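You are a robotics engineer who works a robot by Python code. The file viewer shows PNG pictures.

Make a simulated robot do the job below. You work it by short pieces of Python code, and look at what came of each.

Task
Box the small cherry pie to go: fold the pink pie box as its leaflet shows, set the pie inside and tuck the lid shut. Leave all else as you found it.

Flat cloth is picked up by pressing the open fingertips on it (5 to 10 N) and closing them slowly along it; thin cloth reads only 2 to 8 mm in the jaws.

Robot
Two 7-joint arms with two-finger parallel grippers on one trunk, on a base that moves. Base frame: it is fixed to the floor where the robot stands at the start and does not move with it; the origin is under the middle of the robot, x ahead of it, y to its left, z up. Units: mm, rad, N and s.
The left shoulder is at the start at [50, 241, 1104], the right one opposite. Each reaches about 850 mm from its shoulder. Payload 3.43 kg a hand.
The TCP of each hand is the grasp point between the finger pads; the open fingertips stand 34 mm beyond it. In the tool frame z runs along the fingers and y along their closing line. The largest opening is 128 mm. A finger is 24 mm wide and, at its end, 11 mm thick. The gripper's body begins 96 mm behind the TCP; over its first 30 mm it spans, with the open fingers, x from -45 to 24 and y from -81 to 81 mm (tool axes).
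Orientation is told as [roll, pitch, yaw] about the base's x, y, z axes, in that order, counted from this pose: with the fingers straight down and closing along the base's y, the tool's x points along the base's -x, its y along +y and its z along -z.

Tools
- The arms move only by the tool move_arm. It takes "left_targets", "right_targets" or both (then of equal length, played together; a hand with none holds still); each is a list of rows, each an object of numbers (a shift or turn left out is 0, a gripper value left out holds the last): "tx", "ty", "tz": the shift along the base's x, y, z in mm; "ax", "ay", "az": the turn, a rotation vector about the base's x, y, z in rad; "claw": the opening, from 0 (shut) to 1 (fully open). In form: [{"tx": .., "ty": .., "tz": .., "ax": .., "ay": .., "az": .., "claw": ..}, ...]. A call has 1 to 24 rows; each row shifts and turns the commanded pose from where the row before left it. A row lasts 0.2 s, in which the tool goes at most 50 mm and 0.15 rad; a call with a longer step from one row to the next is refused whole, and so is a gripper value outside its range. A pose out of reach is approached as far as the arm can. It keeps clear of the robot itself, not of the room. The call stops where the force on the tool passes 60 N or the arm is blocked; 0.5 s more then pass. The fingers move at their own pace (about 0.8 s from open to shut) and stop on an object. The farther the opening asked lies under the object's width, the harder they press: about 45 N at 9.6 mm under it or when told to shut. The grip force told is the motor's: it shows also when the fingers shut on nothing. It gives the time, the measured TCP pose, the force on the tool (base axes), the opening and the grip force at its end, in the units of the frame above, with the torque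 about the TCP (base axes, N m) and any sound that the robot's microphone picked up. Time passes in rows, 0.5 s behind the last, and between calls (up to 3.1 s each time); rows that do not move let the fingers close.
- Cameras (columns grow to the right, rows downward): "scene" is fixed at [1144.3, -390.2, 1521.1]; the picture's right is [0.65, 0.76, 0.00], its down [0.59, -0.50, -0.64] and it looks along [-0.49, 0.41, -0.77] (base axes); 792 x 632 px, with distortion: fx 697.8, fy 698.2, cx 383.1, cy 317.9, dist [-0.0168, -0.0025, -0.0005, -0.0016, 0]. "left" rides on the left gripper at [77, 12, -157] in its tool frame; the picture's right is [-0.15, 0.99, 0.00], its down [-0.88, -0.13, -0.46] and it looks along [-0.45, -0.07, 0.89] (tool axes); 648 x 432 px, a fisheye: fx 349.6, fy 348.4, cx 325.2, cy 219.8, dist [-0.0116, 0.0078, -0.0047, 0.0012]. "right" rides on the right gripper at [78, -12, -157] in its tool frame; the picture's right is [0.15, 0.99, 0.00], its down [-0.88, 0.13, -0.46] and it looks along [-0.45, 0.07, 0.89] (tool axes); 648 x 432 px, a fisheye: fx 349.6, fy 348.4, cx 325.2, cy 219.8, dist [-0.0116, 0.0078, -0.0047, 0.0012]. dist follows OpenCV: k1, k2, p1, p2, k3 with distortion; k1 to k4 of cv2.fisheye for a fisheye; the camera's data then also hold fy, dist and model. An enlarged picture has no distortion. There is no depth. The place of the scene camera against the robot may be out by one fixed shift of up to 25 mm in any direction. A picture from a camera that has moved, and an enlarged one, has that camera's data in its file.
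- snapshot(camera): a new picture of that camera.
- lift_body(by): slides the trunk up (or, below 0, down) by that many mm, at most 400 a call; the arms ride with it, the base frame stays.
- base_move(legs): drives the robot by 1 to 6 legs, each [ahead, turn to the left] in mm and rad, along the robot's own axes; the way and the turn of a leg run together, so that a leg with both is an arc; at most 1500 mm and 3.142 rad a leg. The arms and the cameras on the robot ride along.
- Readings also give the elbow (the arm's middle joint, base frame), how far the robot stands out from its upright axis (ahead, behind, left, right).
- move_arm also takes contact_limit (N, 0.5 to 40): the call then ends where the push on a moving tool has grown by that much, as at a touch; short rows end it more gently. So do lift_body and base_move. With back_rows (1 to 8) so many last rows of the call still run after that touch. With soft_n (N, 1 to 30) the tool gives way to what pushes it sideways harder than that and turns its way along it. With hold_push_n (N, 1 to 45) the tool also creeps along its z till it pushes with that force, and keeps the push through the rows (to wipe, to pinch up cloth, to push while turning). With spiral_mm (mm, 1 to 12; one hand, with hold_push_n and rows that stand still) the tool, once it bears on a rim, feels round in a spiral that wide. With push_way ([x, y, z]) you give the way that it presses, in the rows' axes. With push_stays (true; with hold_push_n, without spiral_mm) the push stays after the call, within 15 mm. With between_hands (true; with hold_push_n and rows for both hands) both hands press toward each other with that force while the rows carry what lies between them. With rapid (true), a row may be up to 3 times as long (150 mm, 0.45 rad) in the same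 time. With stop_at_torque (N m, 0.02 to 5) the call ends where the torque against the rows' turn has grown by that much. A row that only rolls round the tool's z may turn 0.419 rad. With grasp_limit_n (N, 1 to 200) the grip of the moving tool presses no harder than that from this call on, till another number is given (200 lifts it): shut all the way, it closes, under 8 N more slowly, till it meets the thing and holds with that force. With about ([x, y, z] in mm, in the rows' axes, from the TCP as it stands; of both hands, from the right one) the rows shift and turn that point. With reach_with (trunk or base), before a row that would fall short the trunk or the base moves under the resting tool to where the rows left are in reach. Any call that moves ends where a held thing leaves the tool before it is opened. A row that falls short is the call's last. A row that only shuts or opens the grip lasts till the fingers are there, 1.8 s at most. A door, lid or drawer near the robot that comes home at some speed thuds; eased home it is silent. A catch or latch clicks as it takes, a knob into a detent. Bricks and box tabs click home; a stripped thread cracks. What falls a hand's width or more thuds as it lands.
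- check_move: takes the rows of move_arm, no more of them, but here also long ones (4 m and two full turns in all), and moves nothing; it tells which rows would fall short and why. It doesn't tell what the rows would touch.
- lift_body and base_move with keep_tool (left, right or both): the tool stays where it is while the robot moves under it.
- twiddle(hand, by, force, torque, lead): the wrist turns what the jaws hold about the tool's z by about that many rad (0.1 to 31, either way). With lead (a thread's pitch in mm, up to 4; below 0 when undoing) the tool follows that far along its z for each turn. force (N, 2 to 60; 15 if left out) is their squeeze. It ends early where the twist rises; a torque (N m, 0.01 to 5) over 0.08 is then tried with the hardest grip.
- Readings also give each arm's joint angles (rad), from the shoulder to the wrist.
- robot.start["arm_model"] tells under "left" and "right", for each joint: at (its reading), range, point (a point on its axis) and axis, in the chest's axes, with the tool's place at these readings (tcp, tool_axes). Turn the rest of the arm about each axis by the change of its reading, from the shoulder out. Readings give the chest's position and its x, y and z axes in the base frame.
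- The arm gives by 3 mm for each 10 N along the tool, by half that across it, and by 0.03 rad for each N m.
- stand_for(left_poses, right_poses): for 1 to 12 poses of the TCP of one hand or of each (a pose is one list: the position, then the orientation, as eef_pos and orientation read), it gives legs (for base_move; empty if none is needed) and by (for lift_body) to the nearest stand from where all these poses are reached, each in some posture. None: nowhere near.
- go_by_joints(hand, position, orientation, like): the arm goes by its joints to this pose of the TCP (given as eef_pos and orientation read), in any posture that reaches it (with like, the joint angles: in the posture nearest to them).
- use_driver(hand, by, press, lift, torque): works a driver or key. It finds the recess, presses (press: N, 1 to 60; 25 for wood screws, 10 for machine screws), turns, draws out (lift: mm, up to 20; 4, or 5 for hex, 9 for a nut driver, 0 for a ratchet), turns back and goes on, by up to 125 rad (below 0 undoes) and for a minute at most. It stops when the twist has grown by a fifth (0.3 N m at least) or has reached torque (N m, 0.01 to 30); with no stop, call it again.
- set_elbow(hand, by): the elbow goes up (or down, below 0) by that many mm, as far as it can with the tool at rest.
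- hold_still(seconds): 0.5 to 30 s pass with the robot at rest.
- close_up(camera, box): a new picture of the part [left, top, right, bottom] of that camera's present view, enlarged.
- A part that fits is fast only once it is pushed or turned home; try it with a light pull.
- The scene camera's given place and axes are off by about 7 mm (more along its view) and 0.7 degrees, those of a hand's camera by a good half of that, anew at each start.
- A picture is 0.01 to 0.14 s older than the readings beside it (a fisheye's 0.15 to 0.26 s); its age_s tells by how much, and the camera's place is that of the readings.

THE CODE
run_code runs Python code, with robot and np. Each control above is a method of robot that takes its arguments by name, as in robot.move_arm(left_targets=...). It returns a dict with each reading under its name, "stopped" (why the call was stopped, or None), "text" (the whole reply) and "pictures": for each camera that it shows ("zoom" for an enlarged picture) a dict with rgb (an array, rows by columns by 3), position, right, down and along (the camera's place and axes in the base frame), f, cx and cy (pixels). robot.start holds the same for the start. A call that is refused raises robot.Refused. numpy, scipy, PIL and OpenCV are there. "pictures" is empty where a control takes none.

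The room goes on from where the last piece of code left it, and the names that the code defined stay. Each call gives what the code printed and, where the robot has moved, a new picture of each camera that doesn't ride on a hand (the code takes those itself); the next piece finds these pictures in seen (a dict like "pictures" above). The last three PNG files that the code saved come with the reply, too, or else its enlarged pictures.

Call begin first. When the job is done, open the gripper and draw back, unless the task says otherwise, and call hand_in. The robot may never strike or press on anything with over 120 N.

Request:
begin()

```text
The code runs in /workdir/runs/start0.
t: 0.0
left_eef_pos: [473.1, 138.8, 956.9]
left_orientation: [-0.001, 0.0, 0.001]
left_ft_force: [0.0, -0.8, 0.7]
left_ft_torque: [-0.01, 0.0, 0.02]
left_gripper_width: 128.2
left_grasp_force: 0.1
left_joint angles: [1.763, 0.572, -1.55, 1.642, -1.401, 1.682, -2.061]
left_elbow: [314.7, 391.6, 1155.2]
right_eef_pos: [356.9, -258.7, 948.2]
right_orientation: [-0.001, -0.001, 0.0]
right_ft_force: [-0.2, 0.1, 0.5]
right_ft_torque: [-0.02, -0.01, 0.02]
right_gripper_width: 128.1
right_grasp_force: 0.1
right_joint angles: [1.225, 1.005, -0.866, 2.182, -1.487, 2.011, -2.012]
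right_elbow: [225.5, -496.0, 1053.9]
trunk travel left (down, up): [-275.0, 126.0]
robot x, y, heading: [-1.1, 1.3, -0.001]
stands out: [520.0, 280.0, 453.0, 566.0]
chest position: [0.3, 1.9, 1104.6]
chest axes: [[1.0, 0.0, 0.0], [0.0, 1.0, 0.0], [0.0, 0.0, 1.0]]
at 0 s; pictures: scene
```

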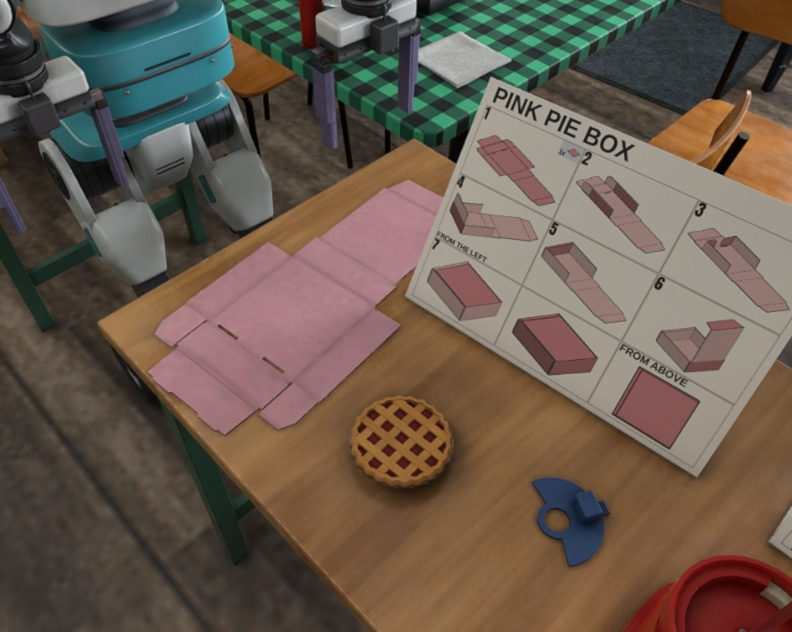

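```python
from PIL import Image
import cv2
def save(p,name):
    Image.fromarray(p['rgb']).save(name)
print(robot.start.keys())
r=robot.close_up(camera='scene',box=[400,70,792,480]); save(r['pictures']['zoom'],'a.png'); print(r['text'])
r=robot.close_up(camera='scene',box=[130,160,470,450]); save(r['pictures']['zoom'],'b.png')
print({k:v for k,v in r['pictures']['zoom'].items() if k!='rgb'})
print(robot.start['arm_model'])
```

```text
dict_keys(['stopped', 'text', 't', 'left_eef_pos', 'left_orientation', 'left_ft_force', 'left_ft_torque', 'left_gripper_width', 'left_grasp_force', 'left_joint angles', 'left_elbow', 'right_eef_pos', 'right_orientation', 'right_ft_force', 'right_ft_torque', 'right_gripper_width', 'right_grasp_force', 'right_joint angles', 'right_elbow', 'trunk travel left (down, up)', 'robot x, y, heading', 'stands out', 'chest position', 'chest axes', 'pictures', 'arm_model'])
1.53 times; it has an f, cx and cy of its own
{'position': array([1144.3, -390.2, 1521.1]), 'right': array([0.6451, 0.7641, 0.    ]), 'down': array([ 0.5884, -0.4968, -0.6379]), 'along': array([-0.4874,  0.4115, -0.7701]), 'f': 1519.7, 'cx': 577.0, 'cy': 344.0, 'age_s': 0.046}
{'left': {'at': [1.76243, 0.57334, -1.55055, 1.64148, -1.40063, 1.68267, -2.06088], 'range': [[-1.15192, 2.96706], [-0.40143, 2.56563], [-2.56563, 2.56563], [0.03491, 2.51327], [-2.86234, 2.86234], [-2.00713, 2.00713], [-3.00197, 3.00197]], 'point': [[50.0, 176.8, 0.0], [50.0, 241.2, 0.0], [126.7, 291.6, 14.9], [316.2, 392.5, 52.1], [378.4, 318.0, 66.2], [474.1, 139.3, 88.9], [474.1, 139.3, 33.9]], 'axis': [[0.0, -1.0, 0.0], [-0.1905, 0.0, 0.9817], [-0.8247, -0.5424, -0.1601], [0.2013, -0.017, -0.9794], [-0.469, 0.8761, -0.1116], [0.8816, 0.4719, 0.0001], [-0.0001, -0.0001, 1.0]], 'slides': [False, False, False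, False, False, False, False], 'tcp': [474.1, 139.3, -147.1], 'tool_axes': [[-1.0, -0.0014, -0.0001], [-0.0014, 1.0, 0.0001], [0.0001, 0.0001, -1.0]]}, 'right': {'at': [1.22574, 1.00566, -0.86603, 2.18079, -1.48667, 2.00992, -2.01254], 'range': [[-1.15192, 2.96706], [-0.40143, 2.56563], [-2.56563, 2.56563], [0.03491, 2.51327], [-2.86234, 2.86234], [-2.00713, 2.00713], [-3.00197, 3.00197]], 'point': [[50.0, -176.7, 0.0], [50.0, -241.1, 0.0], [96.9, -319.7, -16.9], [222.7, -494.8, -48.3], [277.6, -425.4, -6.0], [356.6, -258.5, 80.7], [356.6, -258.5, 25.7]], 'axis': [[0.0, -1.0, 0.0], [-0.3383, 0.0, -0.941], [0.504, -0.8445, -0.1812], [-0.2571, -0.347, 0.9019], [0.3871, 0.8182, 0.4251], [-0.904, 0.4276, 0.0], [0.0, -0.0001, -1.0]], 'slides': [False, False, False, False, False, False, False], 'tcp': [356.6, -258.5, -155.3], 'tool_axes': [[-1.0, 0.0001, 0.0], [0.0001, 1.0, -0.0001], [0.0, -0.0001, -1.0]]}}
at 0 s; pictures: a.png, b.png
```

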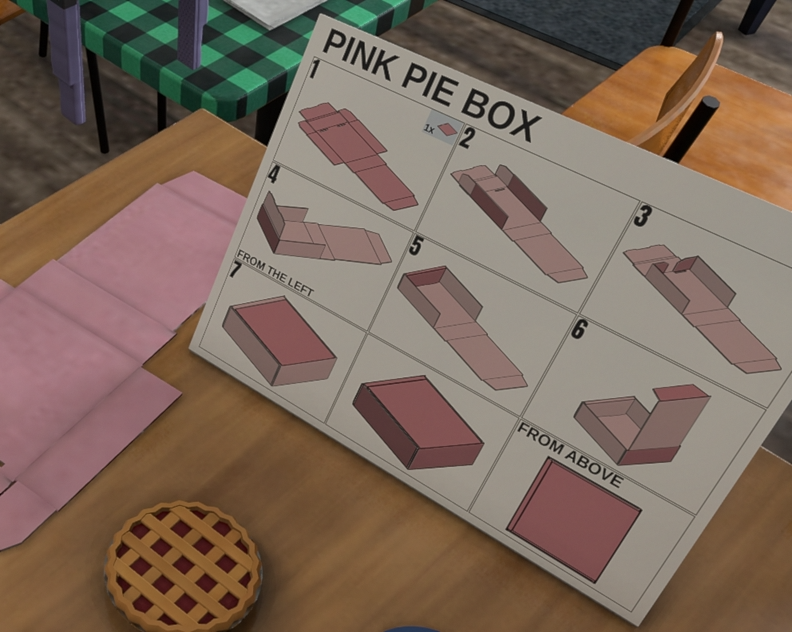

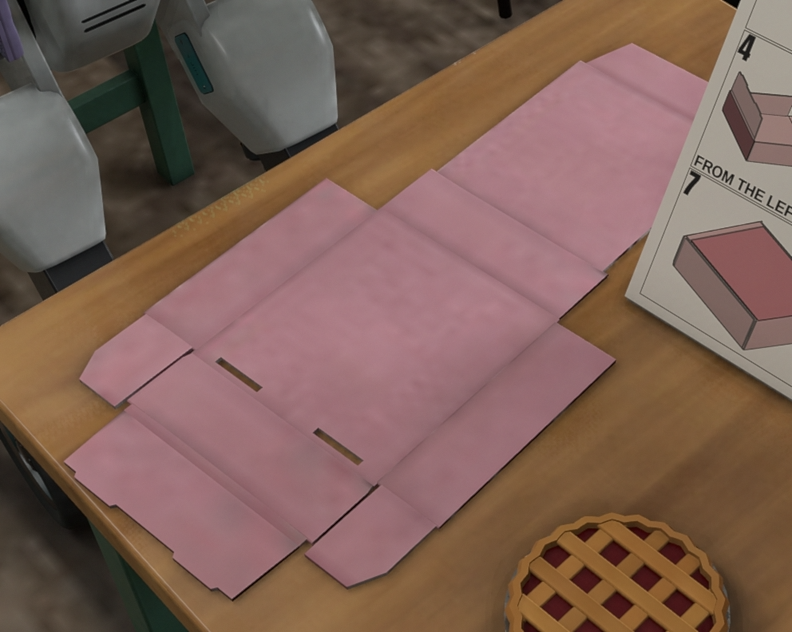

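```python
r=robot.close_up(camera='scene',box=[440,100,680,270]); save(r['pictures']['zoom'],'a.png')
r=robot.close_up(camera='scene',box=[670,195,792,325]); save(r['pictures']['zoom'],'b.png')
r=robot.close_up(camera='scene',box=[420,175,640,335]); save(r['pictures']['zoom'],'c.png')
```

```text
at 0 s; pictures: a.png, b.png, c.png
```

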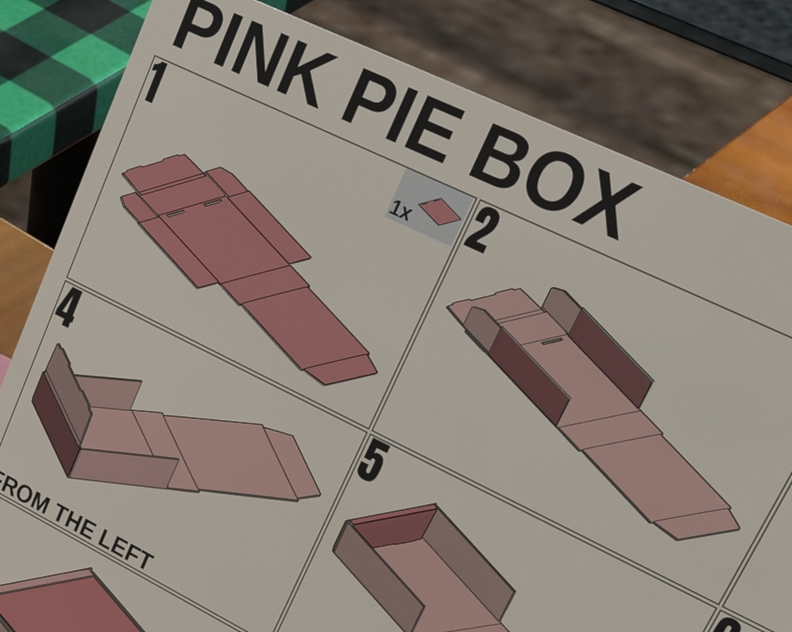

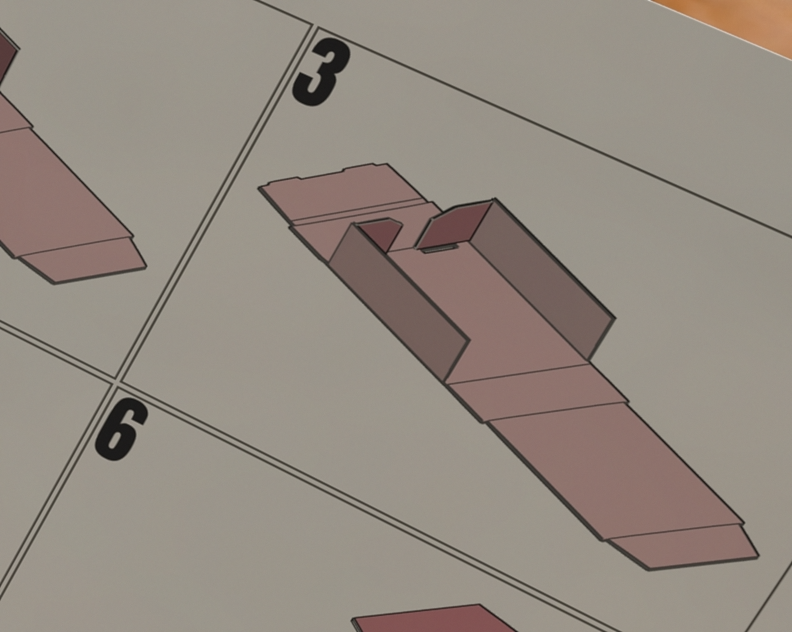

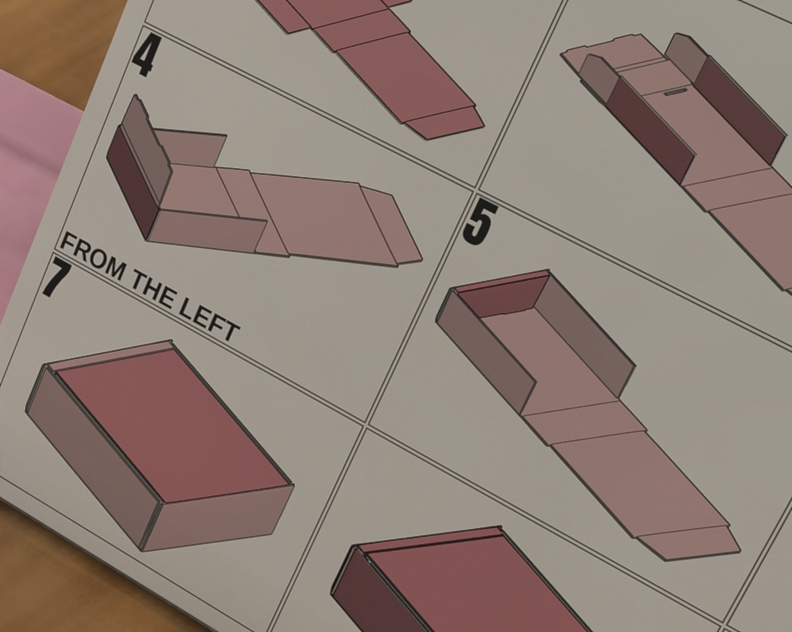

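```python
r=robot.close_up(camera='scene',box=[495,270,770,470]); save(r['pictures']['zoom'],'a.png')
r=robot.snapshot(camera='left'); save(r['pictures']['left'],'b.png'); print({k:v for k,v in r['pictures']['left'].items() if k!='rgb'})
r=robot.snapshot(camera='right'); save(r['pictures']['right'],'c.png');print({k:v for k,v in r['pictures']['right'].items() if k!='rgb'})
print({k:v for k,v in robot.start['pictures']['scene'].items() if k!='rgb'})
```

```text
{'position': array([ 396. ,  151.6, 1113.3]), 'right': array([1.421e-01, 9.898e-01, 2.000e-04]), 'down': array([ 0.8815, -0.1267,  0.4549]), 'along': array([ 0.4503, -0.0645, -0.8905]), 'f': 349.6, 'cx': 325.2, 'cy': 219.8, 'fy': 348.4, 'dist': array([-0.0116,  0.0078, -0.0047,  0.0012]), 'model': 'fisheye', 'age_s': 0.209}
{'position': array([ 279.4, -270.3, 1105. ]), 'right': array([-0.1478,  0.989 ,  0.001 ]), 'down': array([0.8814, 0.1312, 0.4539]), 'along': array([ 0.4488,  0.0679, -0.891 ]), 'f': 349.6, 'cx': 325.2, 'cy': 219.8, 'fy': 348.4, 'dist': array([-0.0116,  0.0078, -0.0047,  0.0012]), 'model': 'fisheye', 'age_s': 0.184}
{'position': array([1144.3, -390.2, 1521.1]), 'right': array([0.6451, 0.7641, 0.    ]), 'down': array([ 0.5884, -0.4968, -0.6379]), 'along': array([-0.4874,  0.4115, -0.7701]), 'f': 697.8, 'cx': 383.1, 'cy': 317.9, 'fy': 698.2, 'dist': array([-0.0168, -0.0025, -0.0005, -0.0016,  0.    ]), 'model': 'radial', 'age_s': 0.046}
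at 0 s; pictures: a.png, b.png, c.png
```

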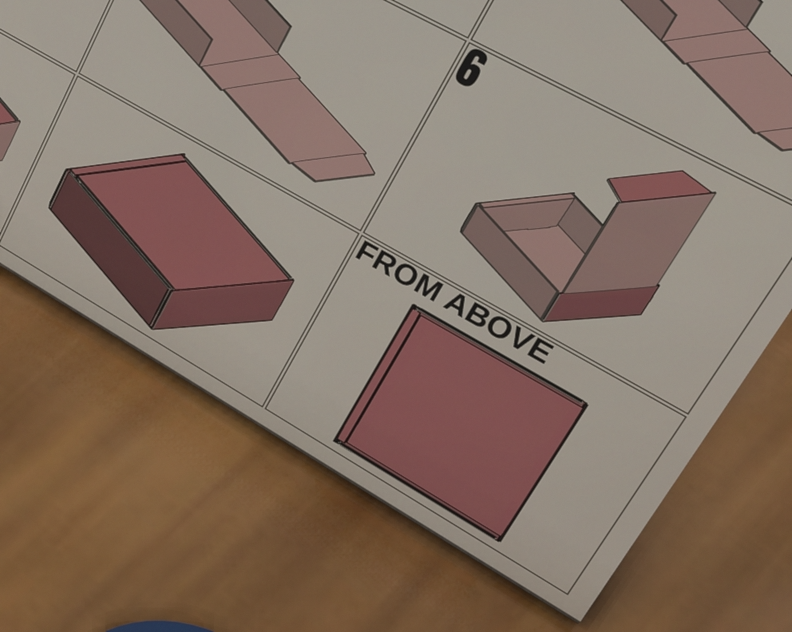

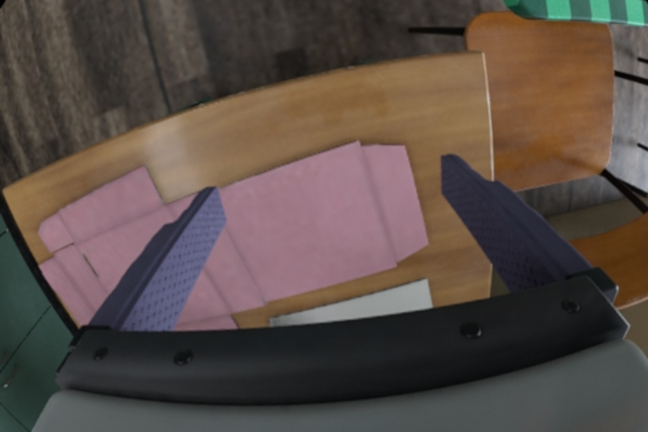

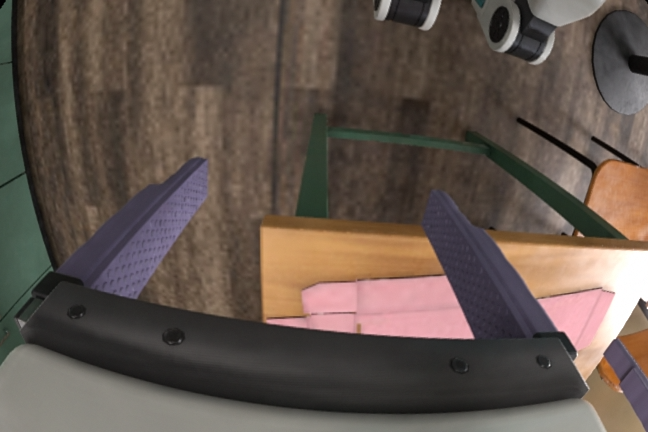

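```python
import time
from scipy.spatial.transform import Rotation as Rot
from scipy.optimize import least_squares
np.set_printoptions(precision=3,suppress=True,linewidth=150)
def camR(p): return np.array([p['right'],p['down'],p['along']])
def KK(p): return np.array([[p['f'],0,p['cx']],[0,p.get('fy',p['f']),p['cy']],[0,0,1.]])
def proj(p,P):
    P=np.atleast_2d(np.asarray(P,float))
    Q=(P-p['position'])@camR(p).T
    m=p.get('model')
    fy=p.get('fy',p['f'])
    if m=='fisheye':
        r=np.hypot(Q[:,0],Q[:,1]); th=np.arctan2(r,Q[:,2]); k=p['dist']
        td=th*(1+k[0]*th**2+k[1]*th**4+k[2]*th**6+k[3]*th**8)
        s=td/np.maximum(r,1e-9)
        return np.c_[p['f']*Q[:,0]*s+p['cx'],fy*Q[:,1]*s+p['cy']]
    x=Q[:,0]/Q[:,2]; y=Q[:,1]/Q[:,2]
    if m=='radial':
        k1,k2,p1,p2,k3=p['dist']; r2=x*x+y*y; d=1+k1*r2+k2*r2**2+k3*r2**3
        x,y=x*d+2*p1*x*y+p2*(r2+2*x*x), y*d+p1*(r2+2*y*y)+2*p2*x*y
    return np.c_[p['f']*x+p['cx'],fy*y+p['cy']]
def ray(p,uv):
    uv=np.asarray(uv,float).reshape(-1,2); m=p.get('model')
    fy=p.get('fy',p['f'])
    if m=='fisheye':
        x=(uv[:,0]-p['cx'])/p['f']; y=(uv[:,1]-p['cy'])/fy
        td=np.hypot(x,y); th=td.copy(); k=p['dist']
        for i in range(20): th=td/(1+k[0]*th**2+k[1]*th**4+k[2]*th**6+k[3]*th**8)
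        s=np.sin(th)/np.maximum(td,1e-9)
        d=np.c_[x*s,y*s,np.cos(th)]
    else:
        if m=='radial': n=cv2.undistortPoints(uv.reshape(-1,1,2),KK(p),np.array(p['dist'])).reshape(-1,2)
        else: n=np.c_[(uv[:,0]-p['cx'])/p['f'],(uv[:,1]-p['cy'])/fy]
        d=np.c_[n,np.ones(len(n))]
    d=d@camR(p); return d/np.linalg.norm(d,axis=1,keepdims=True)
def onz(p,uv,z):
    d=ray(p,uv); return p['position']+d*((z-p['position'][2])/d[:,2:3])
def tri(obs):
    A=np.zeros((3,3));b=np.zeros(3)
    for p,uv in obs:
        d=ray(p,uv)[0]; M=np.eye(3)-np.outer(d,d); A+=M;b+=M@p['position']
    X=np.linalg.solve(A,b)
    return X,[round(float(np.linalg.norm(np.cross(X-p['position'],ray(p,uv)[0]))),1) for p,uv in obs]
def snap(c): return robot.snapshot(camera=c)['pictures'][c]
def zoom(c,box): return robot.close_up(camera=c,box=[int(b) for b in box])['pictures']['zoom']
S0=robot.start['pictures']['scene']; L0=snap('left'); R0=snap('right')
print('table corner',tri([(S0,(99,323)),(R0,(262,221)),(L0,(3,190))]))
print('table corner2',tri([(S0,(415,140)),(L0,(484,53))]))
print('side corner',tri([(S0,(270,242)),(L0,(146,167))]))
print('lid corner',tri([(S0,(388,188)),(L0,(358,141)),(R0,(601,289))]))
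print('tuck corner',tri([(S0,(408,180)),(L0,(404,146)),(R0,(614,293))]))
```

```text
table corner (array([ 446.035, -304.873,  797.738]), [5.0, 4.4, 0.9])
table corner2 (array([404.088, 307.588, 781.432]), [0.2, 0.2])
side corner (array([468.76 , -41.205, 802.138]), [2.8, 2.8])
lid corner (array([483.957, 173.095, 798.605]), [3.6, 6.1, 3.4])
tuck corner (array([491.118, 213.467, 799.031]), [1.8, 2.9, 2.8])
at 0 s; pictures: none, as the robot has not moved
```

```python
def ortho(p,z,xr,yr,s=2.0,grid=50,name=None):
    # picture: right = -y ... we view from above with x up, y to the left
    W=int((yr[1]-yr[0])*s);H=int((xr[1]-xr[0])*s)
    ys=yr[1]-(np.arange(W)+.5)/s; xs=xr[1]-(np.arange(H)+.5)/s
    X,Y=np.meshgrid(xs,ys,indexing='ij')
    uv=proj(p,np.c_[X.ravel(),Y.ravel(),np.full(X.size,z)]).astype(np.float32).reshape(H,W,2)
    im=cv2.remap(p['rgb'],uv[...,0],uv[...,1],cv2.INTER_CUBIC).copy()
    if grid:
        ov=im.copy()
        for x in np.arange(np.ceil(xr[0]/grid)*grid,xr[1],grid):
            r=int((xr[1]-x)*s); cv2.line(ov,(0,r),(W,r),(255,255,0),1); cv2.putText(im,str(int(x)),(2,r-2),0,0.4,(255,255,255),1);cv2.putText(ov,str(int(x)),(2,r-2),0,0.4,(255,255,255),1)
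        for y in np.arange(np.ceil(yr[0]/grid)*grid,yr[1],grid):
            c=int((yr[1]-y)*s); cv2.line(ov,(c,0),(c,H),(255,255,0),1); cv2.putText(im,str(int(y)),(c+2,12),0,0.4,(255,255,255),1);cv2.putText(ov,str(int(y)),(c+2,12),0,0.4,(255,255,255),1)
        im=cv2.addWeighted(im,0.7,ov,0.3,0)
    if name: Image.fromarray(im).save(name)
    return im
ortho(S0,798,(380,1150),(-380,400),1.2,name='a.png')
ortho(L0,798,(380,800),(-380,400),1.4,name='b.png');
ortho(R0,798,(380,800),(-380,400),1.4,name='c.png');
```

```text
at 0 s; pictures: a.png, b.png, c.png
```

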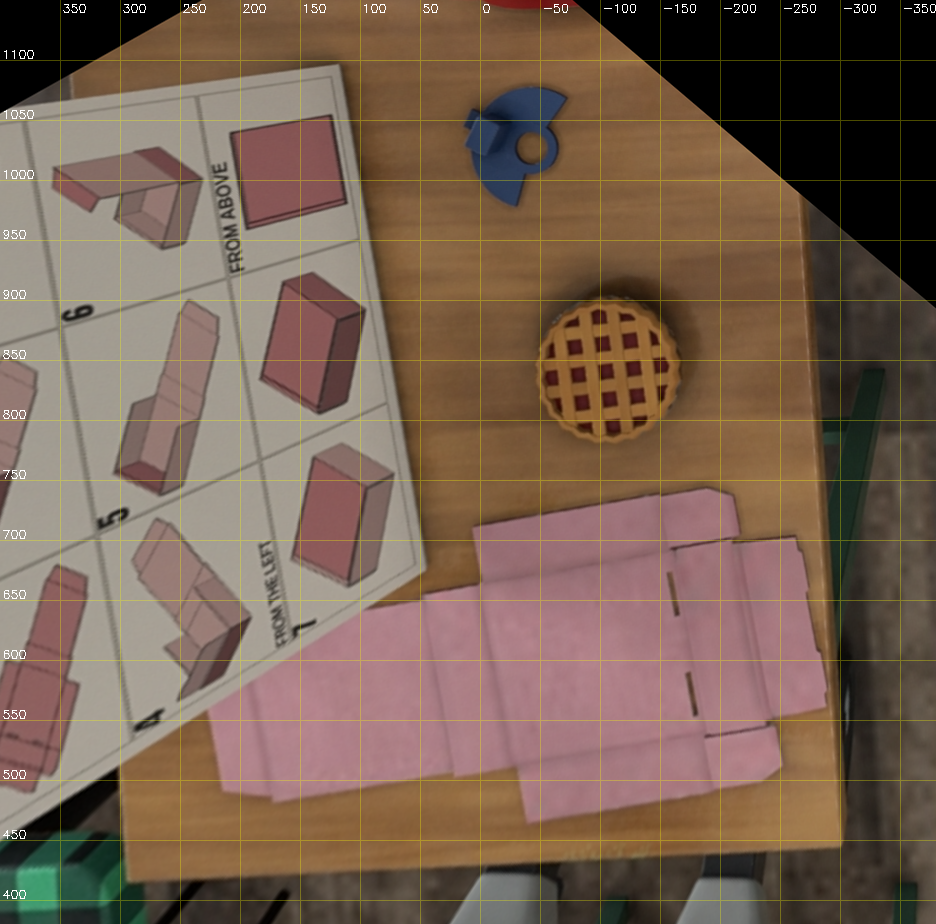

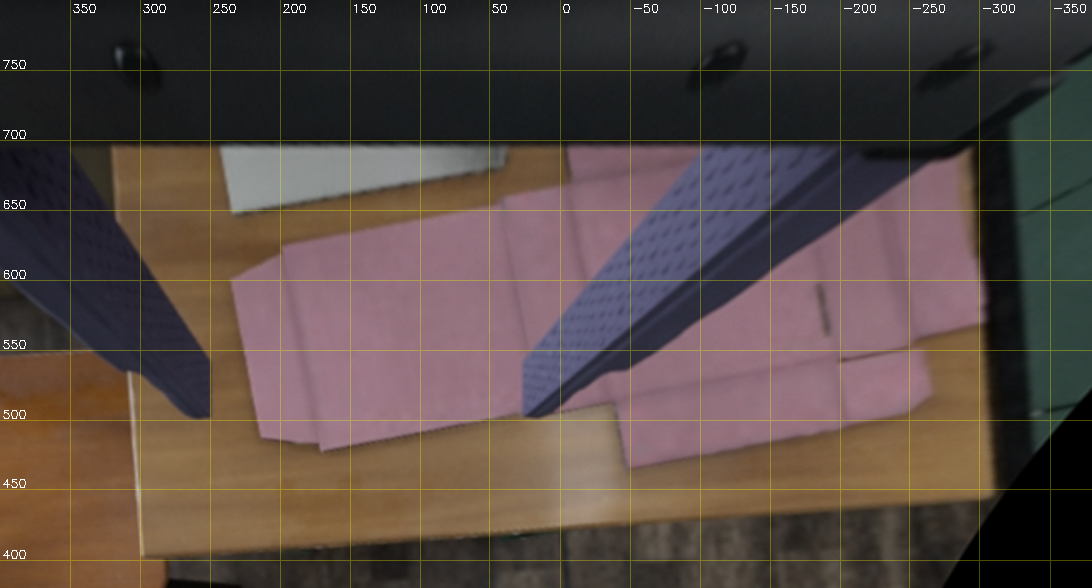

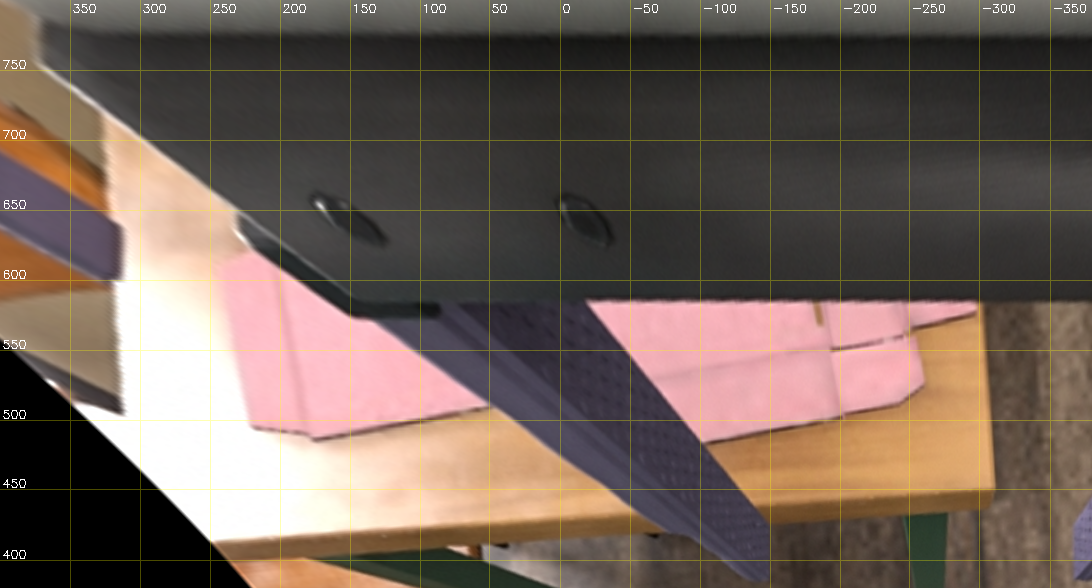

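```python
print(tri([(S0,(492,76)),(L0,(429,280))]))
print(tri([(S0,(406,296)),(L0,(270,319))]))
print(onz(S0,[(406,296),(697,476)],798))
z=zoom('left',[240,230,460,360]); save(z,'a.png')
save(zoom('scene',[380,40,600,320]),'b.png')
save(zoom('scene',[330,380,480,500]),'c.png')
```

```text
(array([558.567, 239.994, 968.615]), [55.2, 55.2])
(array([679.433,  43.037, 801.884]), [0.3, 0.3])
[[ 677.058   45.695  798.   ]
 [1096.121  118.773  798.   ]]
at 0 s; pictures: a.png, b.png, c.png
```

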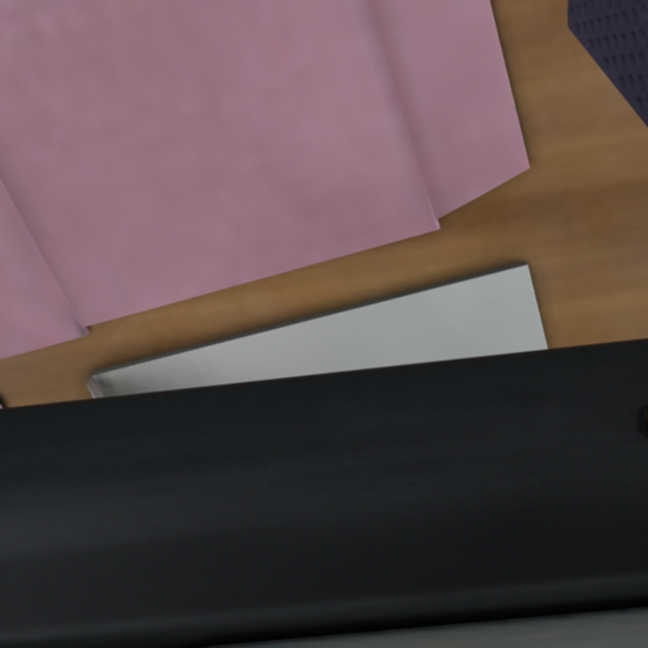

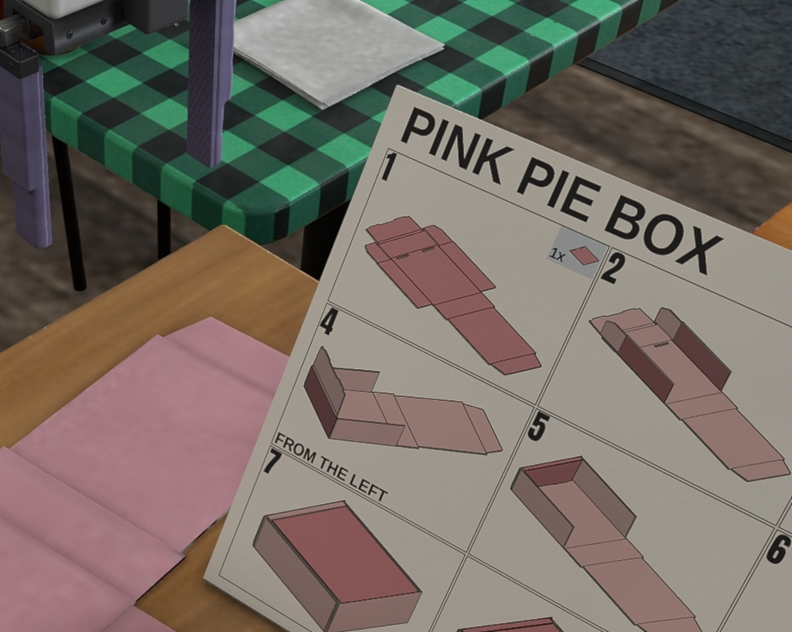

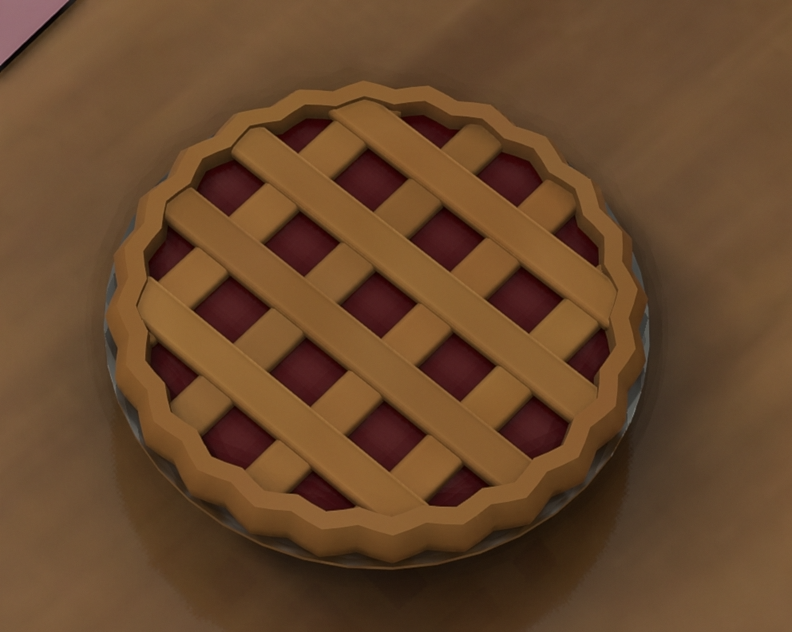

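```python
d=ray(S0,(492,76))[0]; n=np.array([0.985,0.172,0]); t=(np.array([678,45,798])-S0['position'])@n/(d@n); print('leaflet top',S0['position']+t*d)
save(zoom('scene',[205,345,337,450]),'a.png')
save(zoom('scene',[135,300,267,405]),'b.png')
save(zoom('scene',[310,255,442,360]),'c.png')
```

```text
leaflet top [ 651.452  197.036 1063.39 ]
at 0 s; pictures: a.png, b.png, c.png
```

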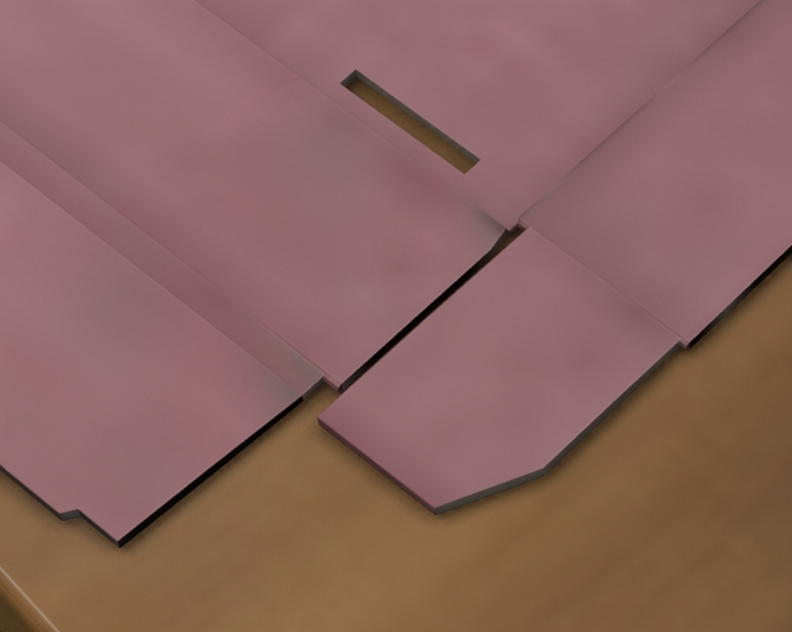

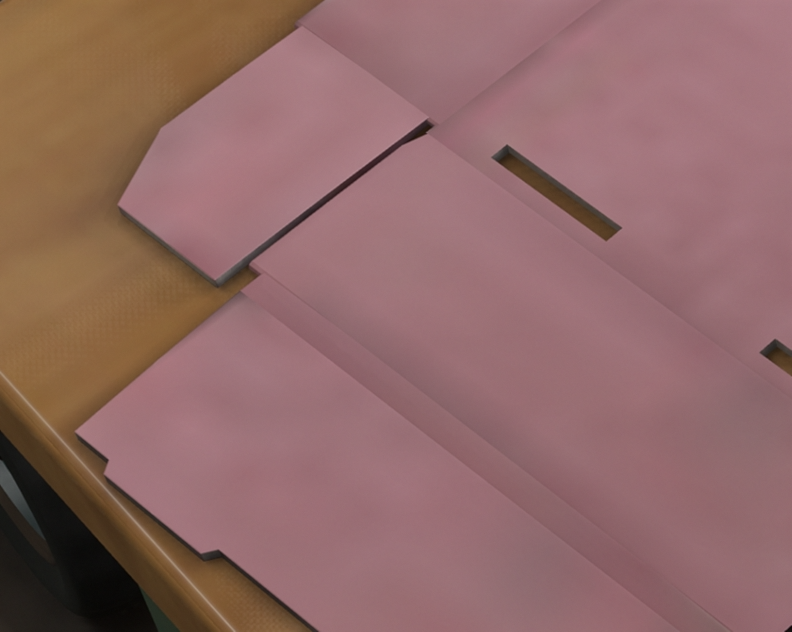

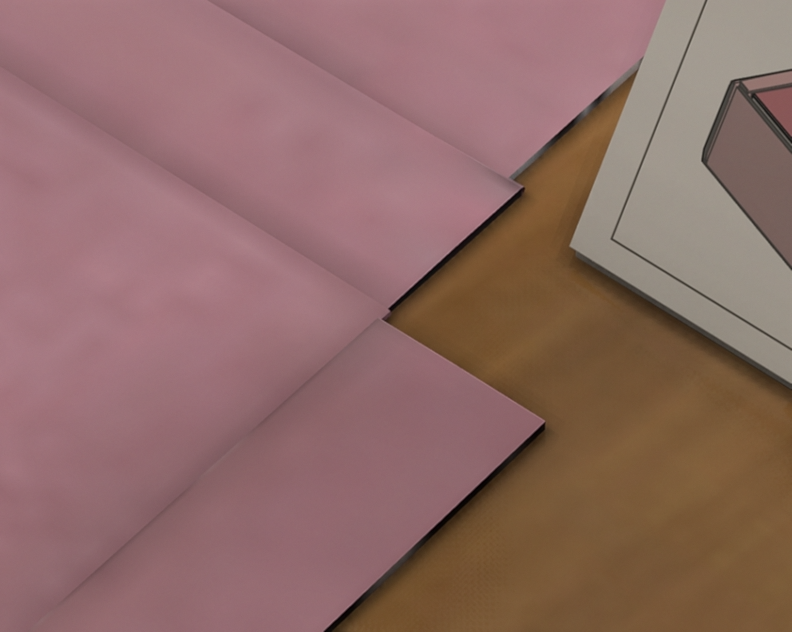

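```python
RZ0=np.diag([-1.,1,-1])
ST={'last':robot.start}
def Rof(o): return Rot.from_euler('xyz',o).as_matrix()@RZ0
def oof(R): return Rot.from_matrix(R@RZ0).as_euler('xyz')
def pose(h,r=None):
    r=r or ST['last']; return np.array(r[h+'_eef_pos'],float),Rof(r[h+'_orientation'])
def rv(v): return Rot.from_rotvec(np.asarray(v,float)).as_matrix()
def show(r,hs=('left','right')):
    ST['last']=r
    for h in hs:
        print(h[0].upper(),np.array(r[h+'_eef_pos']),'o',np.array(r[h+'_orientation']),'F',np.array(r[h+'_ft_force']),'T',np.array(r[h+'_ft_torque']),'w',r[h+'_gripper_width'],'g',r[h+'_grasp_force'])
    if r.get('stopped'): print('  STOPPED:',r['stopped'])
    known=('t:','left_','right_','trunk travel','robot x','stands out','chest ')
    for l in r['text'].split('\n'):
        if l.strip() and not l.startswith(known): print('  >',l)
def row(d=(0,0,0),a=(0,0,0),claw=None):
    x=dict(tx=float(d[0]),ty=float(d[1]),tz=float(d[2]),ax=float(a[0]),ay=float(a[1]),az=float(a[2]))
    if claw is not None: x['claw']=float(claw)
    return x
def seg(p0,R0,p1,R1,step=30,astep=0.12,n=None,claw=None):
    d=np.asarray(p1,float)-p0; a=Rot.from_matrix(R1@R0.T).as_rotvec()
    if n is None: n=int(max(1,np.ceil(np.linalg.norm(d)/step),np.ceil(np.linalg.norm(a)/astep)))
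    return [row(d/n,a/n,claw) for i in range(n)]
def run(L=None,Rr=None,quiet=False,**kw):
    n=max(len(L or []),len(Rr or []))
    if L and Rr:
        L=L+[row()]*(n-len(L)); Rr=Rr+[row()]*(n-len(Rr))
    for i in range(0,n,24):
        a={}
        if L: a['left_targets']=L[i:i+24]
        if Rr: a['right_targets']=Rr[i:i+24]
        r=robot.move_arm(**a,**kw); ST['last']=r
        if r['stopped']: break
    if not quiet or r['stopped']: show(r,[h for h,x in (('left',L),('right',Rr)) if x])
    return r
def runh(h,rows,**kw): return run(rows,None,**kw) if h=='left' else run(None,rows,**kw)
def goto(h,p=None,R=None,claw=None,step=30,astep=0.12,**kw):
    p0,R0=pose(h)
    return runh(h,seg(p0,R0,p0 if p is None else p,R0 if R is None else R,step,astep,claw=claw),**kw)
def rel(h,d,step=30,claw=None,**kw):
    p0,R0=pose(h); return runh(h,seg(p0,R0,p0+np.asarray(d,float),R0,step,claw=claw),**kw)
def grip(h,w,**kw): return runh(h,[row(claw=min(1,max(0,w/128.)))],**kw)
def chk(h,p,R,frm=None):
    p0,R0=frm or pose(h)
    r=robot.check_move(**{h+'_targets':seg(p0,R0,p,R,n=1)}); return r['text']
print(chk('right',[600,-200,930],Rof([0,0,0])))
print(chk('right',[700,-150,930],Rof([0,0,0])))
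print(chk('right',[700,-150,930],Rof([0,-0.4,0])))
r=robot.check_move(right_targets=[row((100,0,0))]); print(r)
```

```text
every row is in reach
right hand would fall short: row 1 (row 1: joint 7 at its end (1 is at the shoulder); short by 48.0 mm and 0.0 rad; no clear posture reaches the last pose from here; it does with the base 100.0 mm ahead and 0.0 to the left; it does with the tool turned by [0.367, -0.367, 0.0] rad about the base axes; with reach_with the robot looks for a place from which the rows are in reach)
every row is in reach
{'stopped': None, 'text': 'every row is in reach', 'every row is in reach': '', 'pictures': {}}
at 0 s; pictures: scene
```

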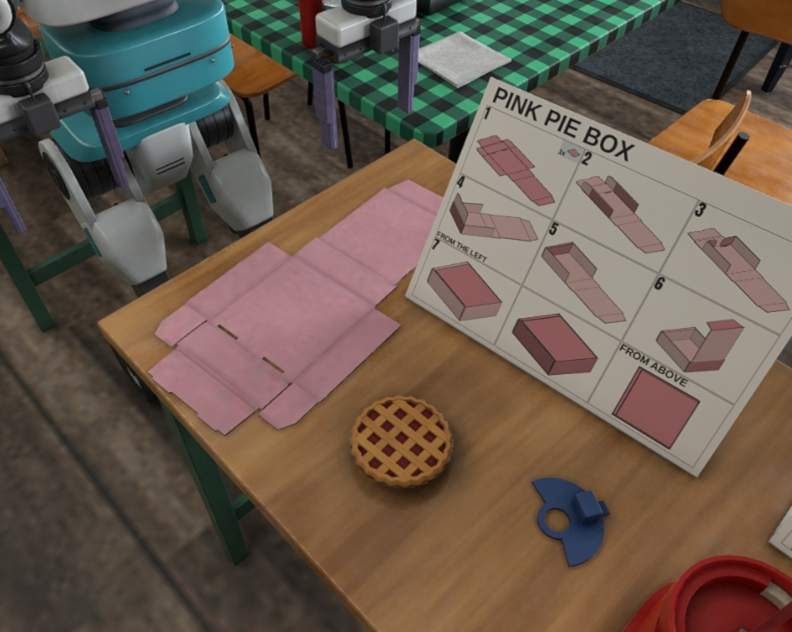

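```python
VIEWS=[]
def view(h,name=None):
    r=robot.snapshot(camera=h); p=r['pictures'][h]; p['hand']=h; p['tcp']=pose(h); VIEWS.append(p)
    if name: save(p,name)
    return p
goto('right',[620,-150,930],Rof([0,0,0]))
p=view('right','a.png')
ortho(p,801,(400,800),(-330,150),2,name='b.png')
s=snap('scene'); uv=proj(s,pose('right')[0])[0]; print(uv)
save(zoom('scene',[uv[0]-110,uv[1]-120,uv[0]+110,uv[1]+60]),'c.png')
```

```text
R [ 620.6 -149.4  931.7] o [-0.001  0.001  0.   ] F [ 0.2 -0.2 -0.7] T [ 0.02 -0.03 -0.01] w 128.1 g 0.1
  > right joints allow a turn about the tool's z of: [5.585, -0.349]
[250.234 273.142]
at 3 s; pictures: scene, a.png, b.png, c.png
```

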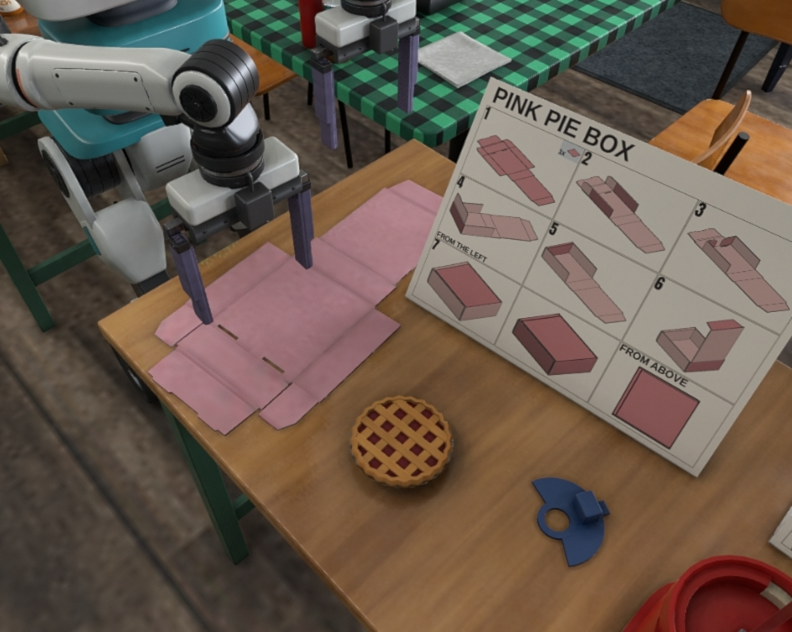

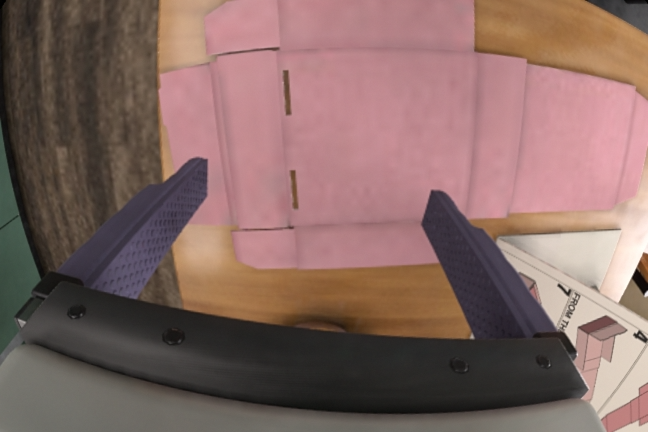

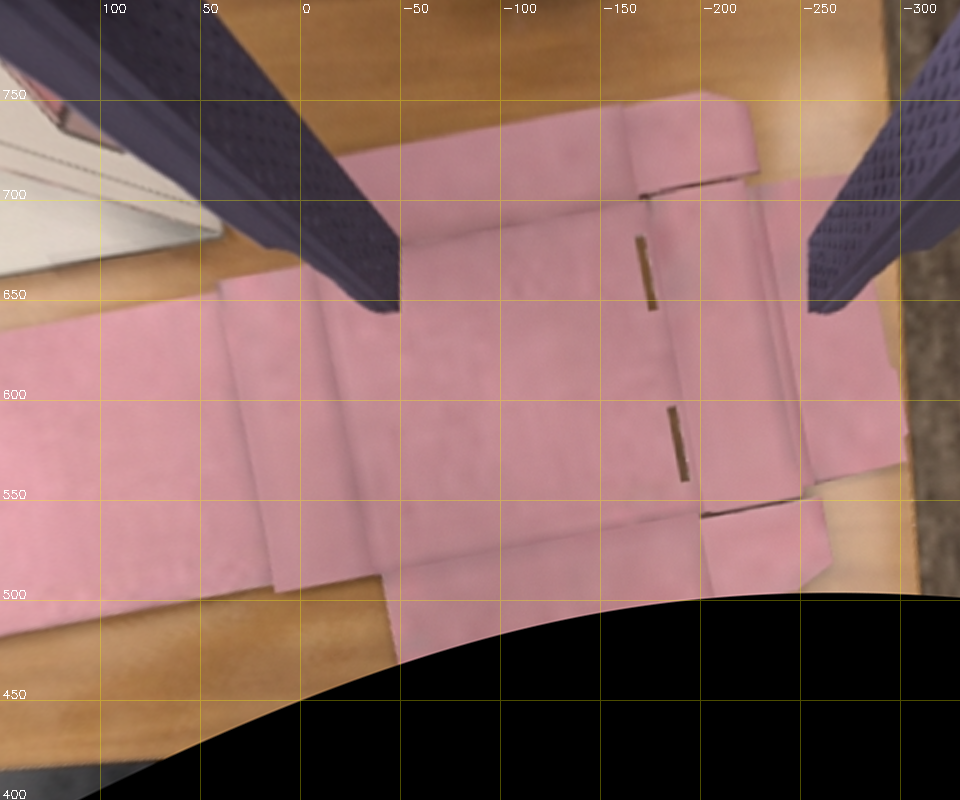

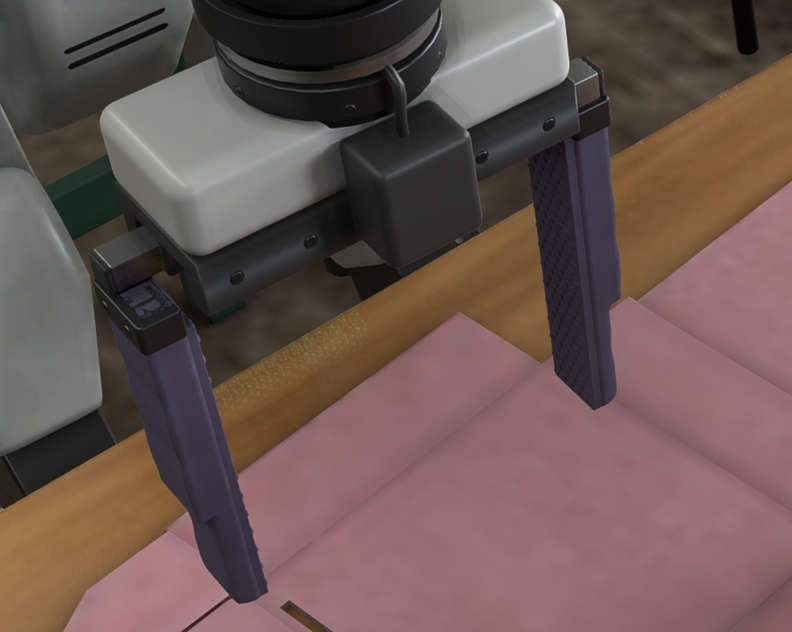

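```python
def tile(ps,name,cols=2):
    ims=[p['rgb'] if isinstance(p,dict) else p for p in ps]
    h=max(i.shape[0] for i in ims);w=max(i.shape[1] for i in ims)
    rows=(len(ims)+cols-1)//cols
    T=np.zeros((h*rows,w*cols,3),np.uint8)
    for k,i in enumerate(ims): T[(k//cols)*h:(k//cols)*h+i.shape[0],(k%cols)*w:(k%cols)*w+i.shape[1]]=i
    Image.fromarray(T).save(name)
ps=[]
for P,o in [([590,-170,900],[0,0.35,-0.5]),([570,-200,920],[0,0,-1.4]),([520,-140,900],[0,0,-2.3]),([500,-130,900],[0,0,-3.0])]:
    print(chk('right',P,Rof(o)))
    r=goto('right',P,Rof(o)); ps.append(view('right'))
    if len(ps)==4 or len(ps)==3:
        uv=proj(S0,np.array(P)-[0,0,20])[0]; save(zoom('scene',[uv[0]-66,uv[1]-66,uv[0]+66,uv[1]+40]),'b.png' if len(ps)==3 else 'c.png')
tile(ps,'a.png')
```

```text
every row is in reach
R [ 588.4 -167.8  899.7] o [ 0.004  0.355 -0.505] F [ 1.  -0.6 -0.5] T [-0.01  0.03  0.02] w 128.1 g 0.0
  > right joints allow a turn about the tool's z of: [5.411, -0.524]
every row is in reach
R [ 570.1 -202.4  918.5] o [ 0.002 -0.003 -1.397] F [ 0.3  0.  -0.1] T [-0.03  0.01  0.01] w 128.1 g 0.1
  > right joints allow a turn about the tool's z of: [4.014, -1.92]
every row is in reach
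R [ 519.2 -139.9  902.3] o [-0.001 -0.003 -2.298] F [ 0.1 -0.1 -0.6] T [ 0.01 -0.01 -0.01] w 128.1 g 0.1
  > right joints allow a turn about the tool's z of: [2.967, -2.967]
every row is in reach
R [ 500.3 -129.9  898.7] o [-0.004  0.006 -3.003] F [ 1.2 -0.1  0.6] T [0.04 0.01 0.02] w 128.1 g 0.0
  > right joints allow a turn about the tool's z of: [2.094, -3.84]
at 10 s; pictures: scene, b.png, c.png, a.png
```

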